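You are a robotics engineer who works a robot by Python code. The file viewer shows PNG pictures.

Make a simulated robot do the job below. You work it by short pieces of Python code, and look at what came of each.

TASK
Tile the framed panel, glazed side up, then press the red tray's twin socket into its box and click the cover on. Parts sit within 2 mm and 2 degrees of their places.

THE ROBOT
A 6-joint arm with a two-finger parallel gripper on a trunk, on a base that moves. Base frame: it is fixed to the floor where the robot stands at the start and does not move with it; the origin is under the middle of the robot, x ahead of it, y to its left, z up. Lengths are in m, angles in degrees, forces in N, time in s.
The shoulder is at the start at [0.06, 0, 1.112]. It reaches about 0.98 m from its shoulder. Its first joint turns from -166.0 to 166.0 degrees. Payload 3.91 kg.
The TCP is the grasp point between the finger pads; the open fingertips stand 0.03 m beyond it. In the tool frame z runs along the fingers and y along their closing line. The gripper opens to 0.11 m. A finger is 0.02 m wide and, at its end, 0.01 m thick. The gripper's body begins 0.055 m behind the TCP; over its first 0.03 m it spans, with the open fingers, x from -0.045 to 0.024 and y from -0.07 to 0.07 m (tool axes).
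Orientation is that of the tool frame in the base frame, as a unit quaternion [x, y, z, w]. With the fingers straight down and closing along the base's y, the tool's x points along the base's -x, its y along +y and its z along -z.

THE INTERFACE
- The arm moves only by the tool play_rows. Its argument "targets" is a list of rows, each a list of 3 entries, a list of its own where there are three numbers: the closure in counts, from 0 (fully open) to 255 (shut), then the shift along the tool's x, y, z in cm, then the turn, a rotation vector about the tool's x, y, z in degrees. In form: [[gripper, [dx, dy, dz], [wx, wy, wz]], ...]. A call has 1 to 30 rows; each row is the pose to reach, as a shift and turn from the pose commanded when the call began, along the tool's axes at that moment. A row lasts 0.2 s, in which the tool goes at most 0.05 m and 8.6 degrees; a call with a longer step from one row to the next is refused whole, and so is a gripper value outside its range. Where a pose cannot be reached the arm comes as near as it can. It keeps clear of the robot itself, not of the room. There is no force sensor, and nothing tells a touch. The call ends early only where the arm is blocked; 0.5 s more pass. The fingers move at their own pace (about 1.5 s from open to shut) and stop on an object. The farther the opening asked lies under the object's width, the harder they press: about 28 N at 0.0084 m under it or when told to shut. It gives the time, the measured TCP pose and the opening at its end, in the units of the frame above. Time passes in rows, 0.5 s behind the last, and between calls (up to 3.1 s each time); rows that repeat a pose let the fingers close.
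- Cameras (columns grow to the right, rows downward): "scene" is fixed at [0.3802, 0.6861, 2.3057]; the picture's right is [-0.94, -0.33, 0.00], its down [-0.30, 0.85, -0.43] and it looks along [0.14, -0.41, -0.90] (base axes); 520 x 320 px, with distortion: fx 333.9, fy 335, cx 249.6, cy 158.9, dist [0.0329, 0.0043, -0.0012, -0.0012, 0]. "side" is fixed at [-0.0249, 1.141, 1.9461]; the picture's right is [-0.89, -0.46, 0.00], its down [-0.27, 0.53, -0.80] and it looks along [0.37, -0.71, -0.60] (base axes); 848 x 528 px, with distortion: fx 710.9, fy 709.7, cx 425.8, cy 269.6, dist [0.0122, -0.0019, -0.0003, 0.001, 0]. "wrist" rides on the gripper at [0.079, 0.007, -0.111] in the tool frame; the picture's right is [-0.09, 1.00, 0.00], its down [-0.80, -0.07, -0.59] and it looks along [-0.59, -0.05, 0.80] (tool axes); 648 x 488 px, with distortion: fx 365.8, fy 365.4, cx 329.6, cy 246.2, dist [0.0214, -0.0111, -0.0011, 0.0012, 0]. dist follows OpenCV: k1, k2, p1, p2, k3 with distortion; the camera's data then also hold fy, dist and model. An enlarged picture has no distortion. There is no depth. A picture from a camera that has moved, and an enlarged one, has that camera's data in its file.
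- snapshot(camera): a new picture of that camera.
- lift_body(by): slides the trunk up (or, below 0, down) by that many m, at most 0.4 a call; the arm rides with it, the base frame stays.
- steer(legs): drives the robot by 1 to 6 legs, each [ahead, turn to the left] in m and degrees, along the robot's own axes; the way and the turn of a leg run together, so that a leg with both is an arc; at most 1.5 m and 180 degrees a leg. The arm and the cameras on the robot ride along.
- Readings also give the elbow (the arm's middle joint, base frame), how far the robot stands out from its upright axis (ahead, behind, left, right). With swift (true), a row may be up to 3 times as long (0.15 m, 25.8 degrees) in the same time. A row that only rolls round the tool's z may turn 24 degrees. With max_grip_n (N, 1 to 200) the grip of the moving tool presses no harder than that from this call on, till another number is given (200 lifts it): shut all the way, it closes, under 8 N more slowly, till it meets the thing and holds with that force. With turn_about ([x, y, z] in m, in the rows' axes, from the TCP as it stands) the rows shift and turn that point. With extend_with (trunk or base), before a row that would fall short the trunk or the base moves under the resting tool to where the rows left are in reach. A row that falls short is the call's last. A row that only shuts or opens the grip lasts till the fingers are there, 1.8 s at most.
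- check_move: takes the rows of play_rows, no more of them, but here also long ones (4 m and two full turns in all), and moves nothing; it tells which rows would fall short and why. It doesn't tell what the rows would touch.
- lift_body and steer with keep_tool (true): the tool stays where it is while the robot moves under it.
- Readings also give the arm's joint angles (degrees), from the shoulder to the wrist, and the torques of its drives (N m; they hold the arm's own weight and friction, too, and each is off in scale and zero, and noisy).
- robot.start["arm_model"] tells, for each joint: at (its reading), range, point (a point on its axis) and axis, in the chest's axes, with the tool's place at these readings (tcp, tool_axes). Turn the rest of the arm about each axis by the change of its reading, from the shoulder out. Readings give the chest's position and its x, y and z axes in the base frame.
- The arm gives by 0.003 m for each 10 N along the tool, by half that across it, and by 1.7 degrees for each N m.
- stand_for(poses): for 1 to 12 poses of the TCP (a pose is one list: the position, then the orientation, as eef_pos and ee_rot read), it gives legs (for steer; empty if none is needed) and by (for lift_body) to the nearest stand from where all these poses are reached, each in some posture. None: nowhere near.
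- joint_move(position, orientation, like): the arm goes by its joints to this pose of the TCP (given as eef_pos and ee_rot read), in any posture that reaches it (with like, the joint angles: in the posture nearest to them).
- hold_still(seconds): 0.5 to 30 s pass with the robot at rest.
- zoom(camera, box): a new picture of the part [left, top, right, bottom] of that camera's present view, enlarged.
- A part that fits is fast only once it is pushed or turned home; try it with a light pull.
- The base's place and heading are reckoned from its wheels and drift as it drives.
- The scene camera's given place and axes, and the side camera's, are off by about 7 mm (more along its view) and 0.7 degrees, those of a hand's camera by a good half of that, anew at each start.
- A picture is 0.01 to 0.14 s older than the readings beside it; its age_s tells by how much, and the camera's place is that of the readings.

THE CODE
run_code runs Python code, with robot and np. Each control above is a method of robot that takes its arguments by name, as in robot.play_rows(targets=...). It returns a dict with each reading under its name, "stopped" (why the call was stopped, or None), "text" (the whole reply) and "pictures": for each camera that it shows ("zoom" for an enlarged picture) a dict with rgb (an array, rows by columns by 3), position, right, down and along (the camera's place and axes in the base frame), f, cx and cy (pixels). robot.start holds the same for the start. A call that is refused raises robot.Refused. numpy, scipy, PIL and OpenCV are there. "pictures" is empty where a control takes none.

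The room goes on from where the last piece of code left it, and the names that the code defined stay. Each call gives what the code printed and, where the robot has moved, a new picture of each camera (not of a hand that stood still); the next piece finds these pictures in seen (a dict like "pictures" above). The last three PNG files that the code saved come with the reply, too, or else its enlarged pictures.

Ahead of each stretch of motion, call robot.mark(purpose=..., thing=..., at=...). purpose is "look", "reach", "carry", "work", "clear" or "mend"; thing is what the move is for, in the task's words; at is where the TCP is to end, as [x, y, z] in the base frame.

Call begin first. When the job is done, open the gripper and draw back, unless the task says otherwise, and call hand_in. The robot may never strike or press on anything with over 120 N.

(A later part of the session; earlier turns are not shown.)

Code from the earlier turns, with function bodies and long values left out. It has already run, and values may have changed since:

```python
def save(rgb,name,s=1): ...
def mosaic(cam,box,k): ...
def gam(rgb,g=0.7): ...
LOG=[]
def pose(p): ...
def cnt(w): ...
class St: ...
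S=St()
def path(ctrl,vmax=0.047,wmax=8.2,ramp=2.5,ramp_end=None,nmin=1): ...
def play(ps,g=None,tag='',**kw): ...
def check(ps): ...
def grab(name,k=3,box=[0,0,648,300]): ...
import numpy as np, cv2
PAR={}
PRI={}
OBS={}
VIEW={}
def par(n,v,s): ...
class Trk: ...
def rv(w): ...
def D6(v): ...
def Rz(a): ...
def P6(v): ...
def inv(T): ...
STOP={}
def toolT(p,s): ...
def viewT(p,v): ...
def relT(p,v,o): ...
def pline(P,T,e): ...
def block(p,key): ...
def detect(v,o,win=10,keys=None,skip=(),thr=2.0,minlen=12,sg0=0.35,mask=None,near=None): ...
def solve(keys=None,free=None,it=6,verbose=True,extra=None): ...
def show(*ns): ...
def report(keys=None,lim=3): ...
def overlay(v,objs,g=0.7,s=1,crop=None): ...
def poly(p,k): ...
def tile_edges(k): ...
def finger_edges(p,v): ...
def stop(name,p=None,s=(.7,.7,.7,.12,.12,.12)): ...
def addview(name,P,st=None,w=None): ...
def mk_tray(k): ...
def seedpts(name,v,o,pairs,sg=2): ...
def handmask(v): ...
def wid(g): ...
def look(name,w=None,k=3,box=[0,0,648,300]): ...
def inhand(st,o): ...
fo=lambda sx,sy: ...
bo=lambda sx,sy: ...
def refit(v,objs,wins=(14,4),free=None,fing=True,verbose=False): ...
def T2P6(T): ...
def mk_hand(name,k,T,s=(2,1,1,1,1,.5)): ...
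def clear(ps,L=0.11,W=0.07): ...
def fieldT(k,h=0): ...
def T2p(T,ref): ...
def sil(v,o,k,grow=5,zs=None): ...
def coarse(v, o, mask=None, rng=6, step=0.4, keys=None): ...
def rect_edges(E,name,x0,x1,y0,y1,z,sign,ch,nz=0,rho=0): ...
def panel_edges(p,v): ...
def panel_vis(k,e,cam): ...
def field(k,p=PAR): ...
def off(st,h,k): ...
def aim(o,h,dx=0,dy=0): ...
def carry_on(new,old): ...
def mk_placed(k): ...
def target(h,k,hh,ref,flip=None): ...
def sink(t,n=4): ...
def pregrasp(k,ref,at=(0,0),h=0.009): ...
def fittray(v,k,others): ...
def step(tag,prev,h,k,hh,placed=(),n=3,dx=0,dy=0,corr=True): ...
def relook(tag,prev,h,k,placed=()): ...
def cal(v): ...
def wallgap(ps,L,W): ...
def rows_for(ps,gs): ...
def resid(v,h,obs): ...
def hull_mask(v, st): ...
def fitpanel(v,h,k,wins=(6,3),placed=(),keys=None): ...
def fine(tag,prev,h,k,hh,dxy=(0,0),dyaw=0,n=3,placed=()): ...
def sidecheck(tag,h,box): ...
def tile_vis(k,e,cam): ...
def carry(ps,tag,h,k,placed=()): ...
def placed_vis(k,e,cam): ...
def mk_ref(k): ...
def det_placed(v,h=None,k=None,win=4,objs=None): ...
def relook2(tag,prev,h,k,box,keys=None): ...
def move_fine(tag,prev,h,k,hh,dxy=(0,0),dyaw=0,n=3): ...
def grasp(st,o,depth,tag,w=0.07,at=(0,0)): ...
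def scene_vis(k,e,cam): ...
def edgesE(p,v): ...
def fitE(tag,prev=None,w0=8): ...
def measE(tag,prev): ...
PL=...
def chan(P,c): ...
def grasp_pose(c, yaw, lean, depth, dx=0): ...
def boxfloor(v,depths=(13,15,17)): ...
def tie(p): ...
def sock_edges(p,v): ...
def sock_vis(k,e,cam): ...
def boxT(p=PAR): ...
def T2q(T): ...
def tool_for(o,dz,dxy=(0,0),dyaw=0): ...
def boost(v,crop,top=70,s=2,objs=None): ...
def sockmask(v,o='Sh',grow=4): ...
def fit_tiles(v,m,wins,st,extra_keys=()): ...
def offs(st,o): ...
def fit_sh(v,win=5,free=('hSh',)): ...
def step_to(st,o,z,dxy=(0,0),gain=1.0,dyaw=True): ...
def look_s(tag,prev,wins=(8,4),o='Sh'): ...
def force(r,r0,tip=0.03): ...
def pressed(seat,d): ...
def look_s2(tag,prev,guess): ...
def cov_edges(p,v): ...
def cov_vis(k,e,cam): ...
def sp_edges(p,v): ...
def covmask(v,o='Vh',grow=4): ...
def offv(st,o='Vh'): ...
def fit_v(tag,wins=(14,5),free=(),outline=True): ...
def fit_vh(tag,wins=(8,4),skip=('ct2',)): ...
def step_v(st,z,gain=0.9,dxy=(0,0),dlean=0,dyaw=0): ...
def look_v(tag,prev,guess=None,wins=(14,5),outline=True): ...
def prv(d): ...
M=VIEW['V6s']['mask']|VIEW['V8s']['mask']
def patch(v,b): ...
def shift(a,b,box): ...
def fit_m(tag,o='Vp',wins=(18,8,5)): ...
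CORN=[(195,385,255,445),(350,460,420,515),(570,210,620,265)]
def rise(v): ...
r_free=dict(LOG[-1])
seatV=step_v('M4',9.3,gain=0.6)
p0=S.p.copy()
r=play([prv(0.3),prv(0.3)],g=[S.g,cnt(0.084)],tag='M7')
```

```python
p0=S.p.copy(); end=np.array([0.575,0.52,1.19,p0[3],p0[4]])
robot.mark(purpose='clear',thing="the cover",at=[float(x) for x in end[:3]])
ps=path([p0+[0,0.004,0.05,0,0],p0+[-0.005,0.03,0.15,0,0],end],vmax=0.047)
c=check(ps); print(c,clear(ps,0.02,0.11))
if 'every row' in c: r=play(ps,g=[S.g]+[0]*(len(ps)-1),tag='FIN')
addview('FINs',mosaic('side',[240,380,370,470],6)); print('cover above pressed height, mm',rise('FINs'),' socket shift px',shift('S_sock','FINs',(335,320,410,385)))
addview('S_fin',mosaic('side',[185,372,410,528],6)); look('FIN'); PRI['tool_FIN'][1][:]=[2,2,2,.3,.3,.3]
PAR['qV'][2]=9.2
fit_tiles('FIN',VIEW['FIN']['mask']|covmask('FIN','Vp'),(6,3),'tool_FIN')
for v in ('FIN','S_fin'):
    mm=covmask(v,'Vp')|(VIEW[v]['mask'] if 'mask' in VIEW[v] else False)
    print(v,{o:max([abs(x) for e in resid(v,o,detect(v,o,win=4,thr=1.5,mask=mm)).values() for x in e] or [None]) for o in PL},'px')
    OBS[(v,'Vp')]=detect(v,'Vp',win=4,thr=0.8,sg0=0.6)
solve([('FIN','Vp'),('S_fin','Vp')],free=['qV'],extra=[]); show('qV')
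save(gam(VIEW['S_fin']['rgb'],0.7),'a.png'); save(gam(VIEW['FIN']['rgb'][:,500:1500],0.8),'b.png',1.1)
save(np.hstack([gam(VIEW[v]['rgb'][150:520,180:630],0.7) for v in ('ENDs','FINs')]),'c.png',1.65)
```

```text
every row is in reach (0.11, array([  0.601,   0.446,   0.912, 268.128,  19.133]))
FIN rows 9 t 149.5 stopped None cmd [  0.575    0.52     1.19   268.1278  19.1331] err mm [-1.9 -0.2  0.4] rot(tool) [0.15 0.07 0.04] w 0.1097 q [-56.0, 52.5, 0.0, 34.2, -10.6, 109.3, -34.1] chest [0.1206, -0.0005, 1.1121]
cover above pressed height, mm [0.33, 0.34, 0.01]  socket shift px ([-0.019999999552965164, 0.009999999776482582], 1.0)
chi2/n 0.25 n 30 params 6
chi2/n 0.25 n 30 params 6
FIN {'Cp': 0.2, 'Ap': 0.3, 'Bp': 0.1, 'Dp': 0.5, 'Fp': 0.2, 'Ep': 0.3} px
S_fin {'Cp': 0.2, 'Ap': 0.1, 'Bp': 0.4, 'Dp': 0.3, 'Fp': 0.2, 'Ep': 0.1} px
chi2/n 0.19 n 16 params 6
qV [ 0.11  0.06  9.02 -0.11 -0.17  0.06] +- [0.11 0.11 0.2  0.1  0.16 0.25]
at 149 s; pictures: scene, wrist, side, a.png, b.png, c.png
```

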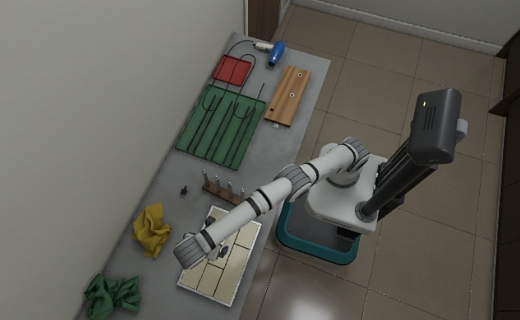

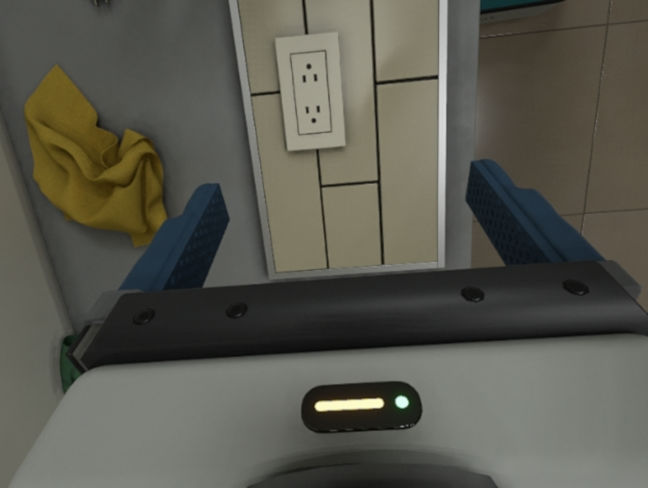

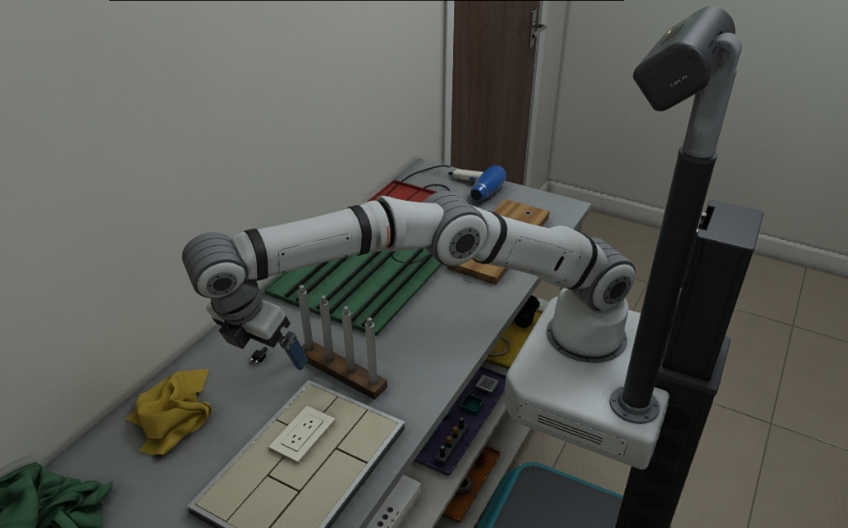

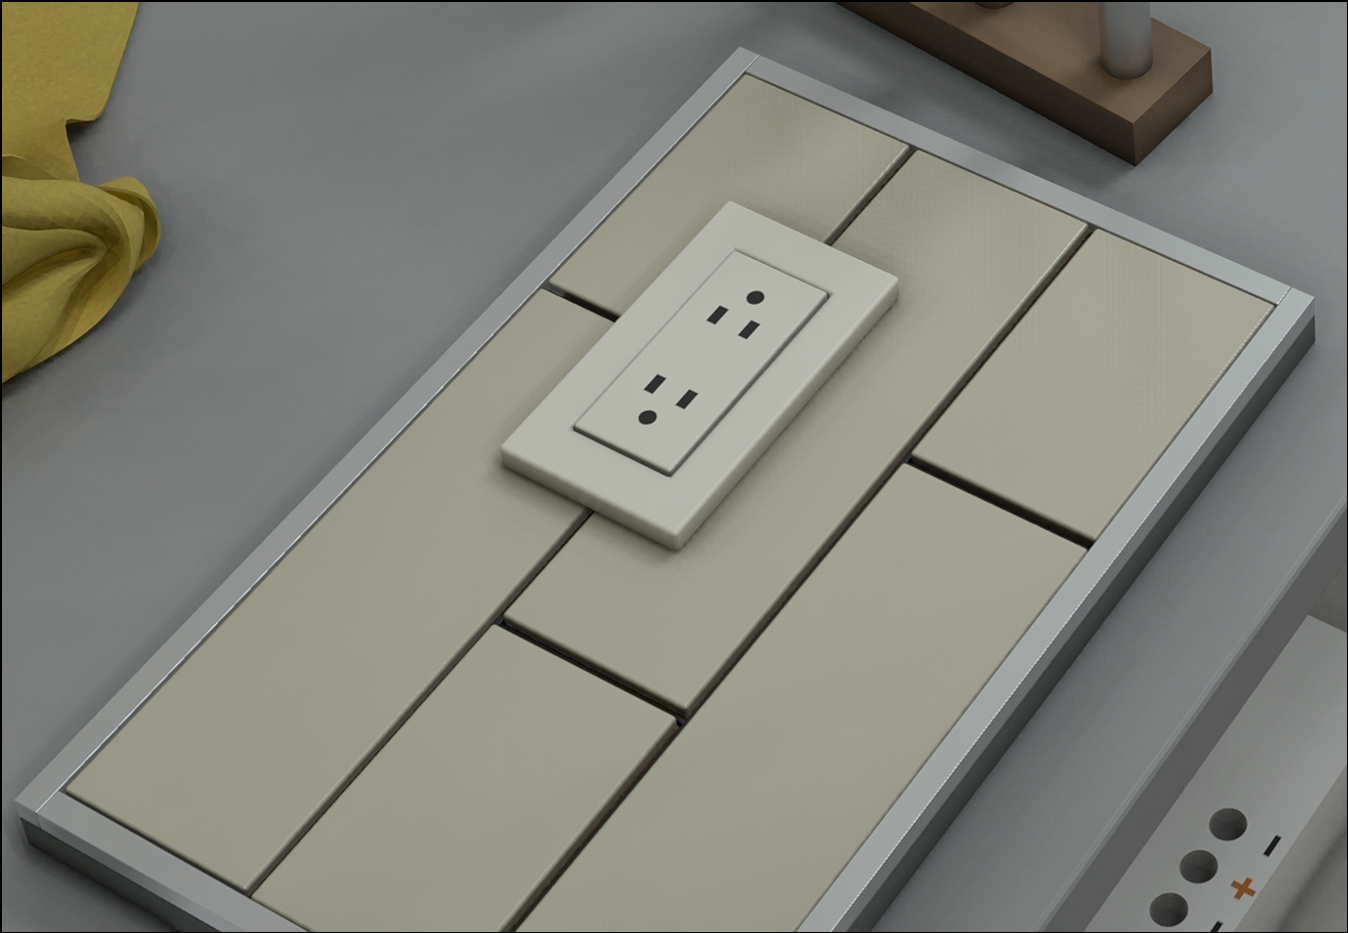

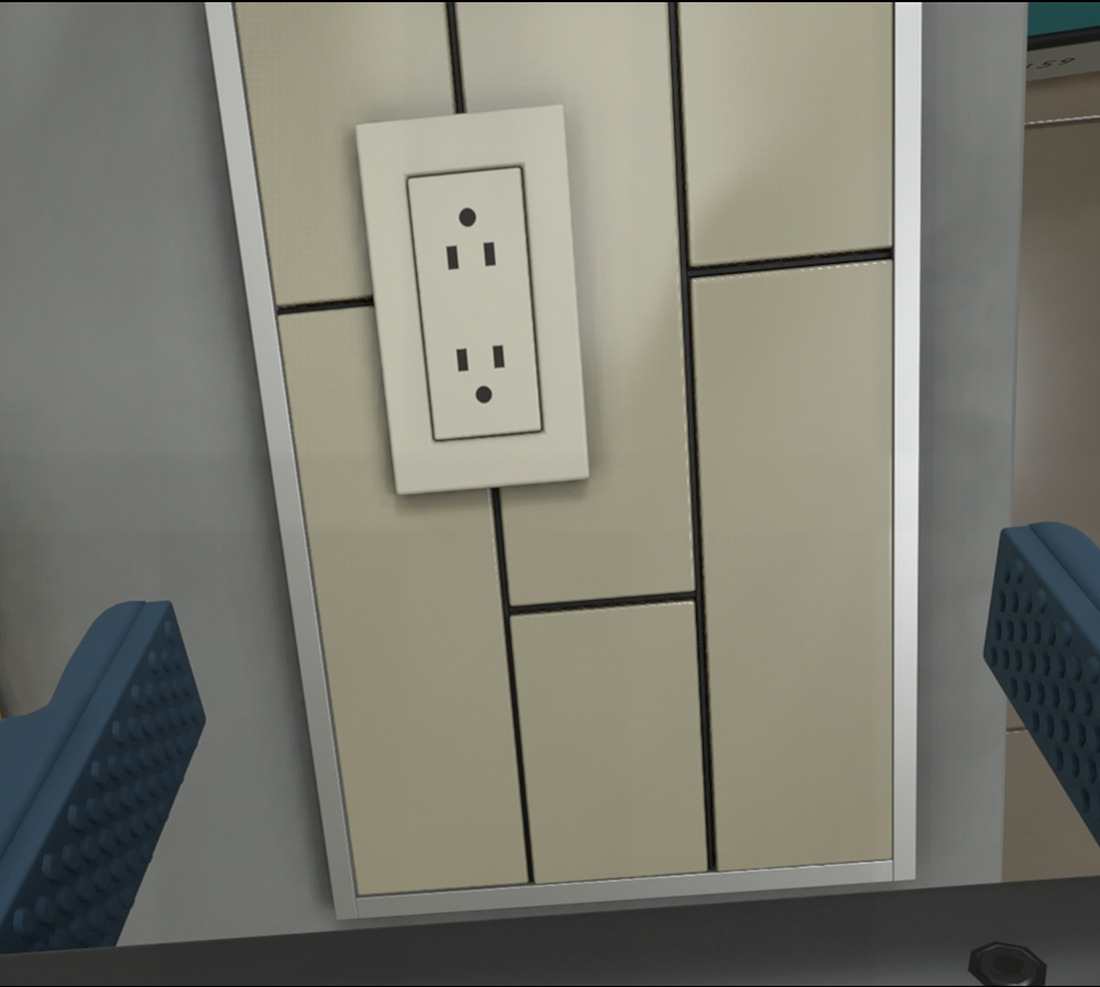

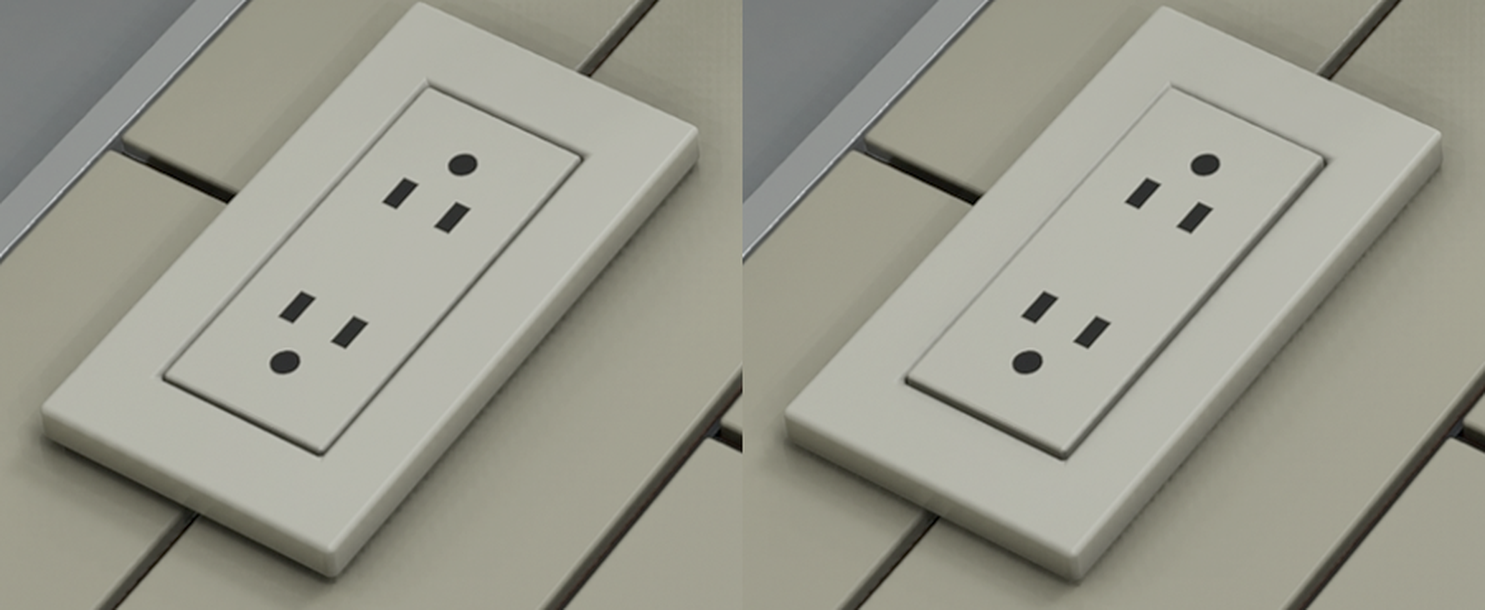

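```python
for v in ('V6s','M5s','M6s','M7s','FINs','ENDs'): print(v,resid(v,'Vp',detect(v,'Vp',win=4,thr=0.8,mask=M)))
print('loose -> now, mm',[round(-shift('ENDs','FINs',b)[0][1]/2.06,2) for b in CORN])
for v in ('V4s','V5s','V6s','V7s','V8s','M2s','M4s','M5s','M6s','M7s','FINs'): print(v,'socket slots shift px',np.round(shift('S_sock',v,(340,322,405,382))[0],2))
# socket edges in the side view: pressed, pulled, released
for v in ('S6s','S7s','S8s','S_sock'):
    m=np.ones(VIEW[v]['rgb'].shape[:2],bool); m[395:460,362:420]=False; m[290:400,400:500]=(v!='S_sock' and False)
    print(v,resid(v,'Sp',detect(v,'Sp',win=4,thr=0.8,mask=m,keys=('sm2','sm3'),minlen=8)))
for tag in ('S6','S7','S8'):
    OBS[(tag+'z','Sh')]={k:x for k,x in OBS[(tag+'z','Sh')].items() if k[0]=='k' or k=='st1'}; solve([(tag+'z','Sh')],free=['hSh'],extra=[],verbose=False); print(tag,offs(tag,'Sh').round(2))
save(np.hstack([gam(VIEW[v]['rgb'][385:475,345:435],0.6) for v in ('S7s','S_sock')]),'a.png',8)
```

```text
V6s {'ct0': [0.0, 0.0], 'ct1': [-0.0, 0.1], 'cb2': [0.1, 0.5], 'cb3': [0.3, 0.5]}
M5s {'ct0': [0.1, 0.1], 'ct1': [-0.1, -0.0], 'cb2': [0.2, 0.4], 'cb3': [0.4, 0.4]}
M6s {'ct0': [0.1, 0.2], 'ct1': [-0.0, 0.1], 'cb2': [0.2, 0.2], 'cb3': [0.3, 0.5]}
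M7s {'ct0': [0.1, 0.1], 'ct1': [-0.2, -0.0], 'cb2': [0.2, 0.2], 'cb3': [0.2, 0.5]}
FINs {'ct0': [0.1, 0.1], 'ct1': [-0.3, -0.3], 'cb2': [0.3, 0.2], 'cb3': [0.1, 0.4]}
ENDs {'ct0': [2.2, 2.2], 'ct1': [1.7, 1.7], 'cb2': [-1.4, -1.6], 'cb3': [-1.5, -1.4]}
loose -> now, mm [-0.83, -0.74, -1.19]
V4s socket slots shift px [-0.11  0.12]
V5s socket slots shift px [-0.07  0.07]
V6s socket slots shift px [-0.04  0.07]
V7s socket slots shift px [-0.06  0.07]
V8s socket slots shift px [-0.07  0.08]
M2s socket slots shift px [-0.08  0.08]
M4s socket slots shift px [-0.09  0.07]
M5s socket slots shift px [-0.07  0.12]
M6s socket slots shift px [-0.08  0.09]
M7s socket slots shift px [-0.08  0.11]
FINs socket slots shift px [-0.02  0.01]
S6s {'sm3': [0.6, 0.5]}
S7s {'sm3': [1.3, 1.1]}
S8s {'sm3': [1.2, 1.0]}
S_sock {'sm3': [1.2, 1.1]}
S6 [-0.32  0.08 10.85  0.01  0.07 -0.03]
S7 [-0.33  0.07 10.85  0.03  0.06 -0.03]
S8 [-0.29  0.09 10.86 -0.    0.11 -0.04]
at 149 s; pictures: a.png
```

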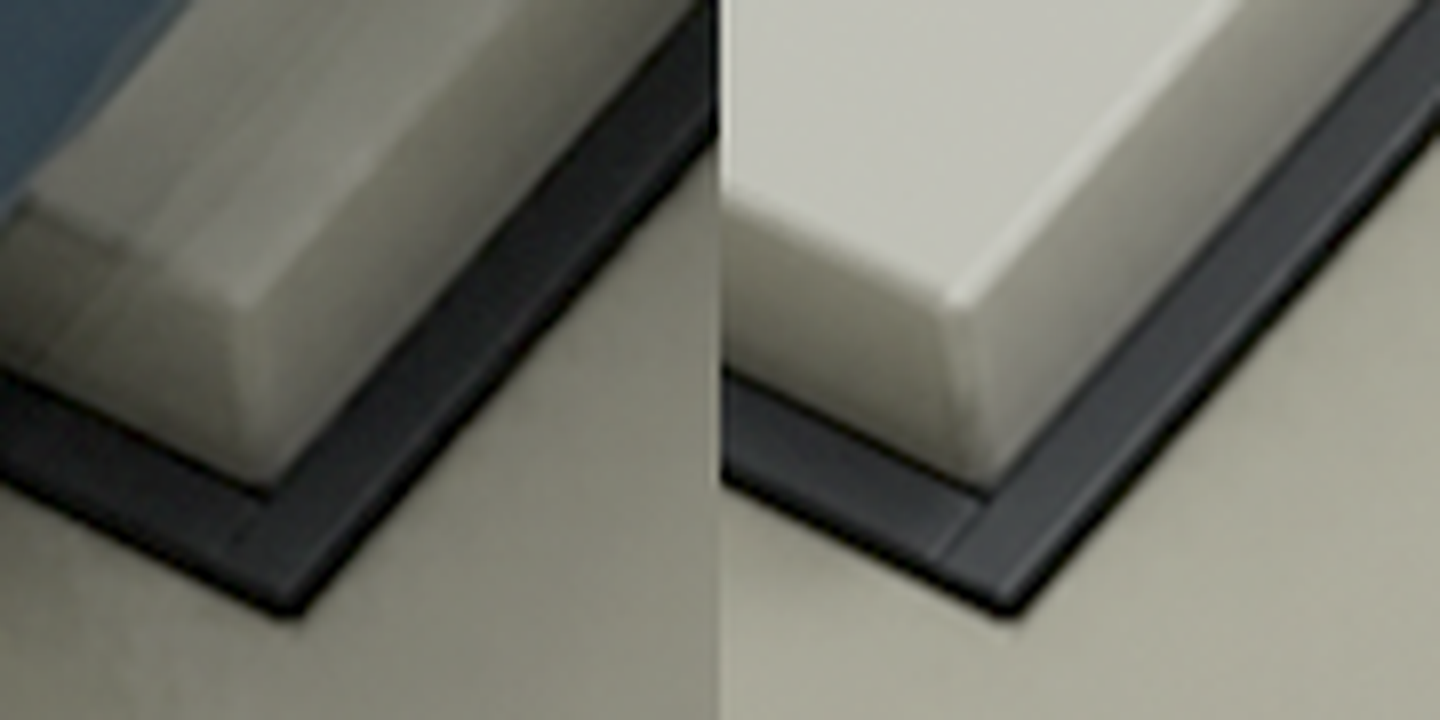

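Request:
hand_in()

```text
Handed in.
```

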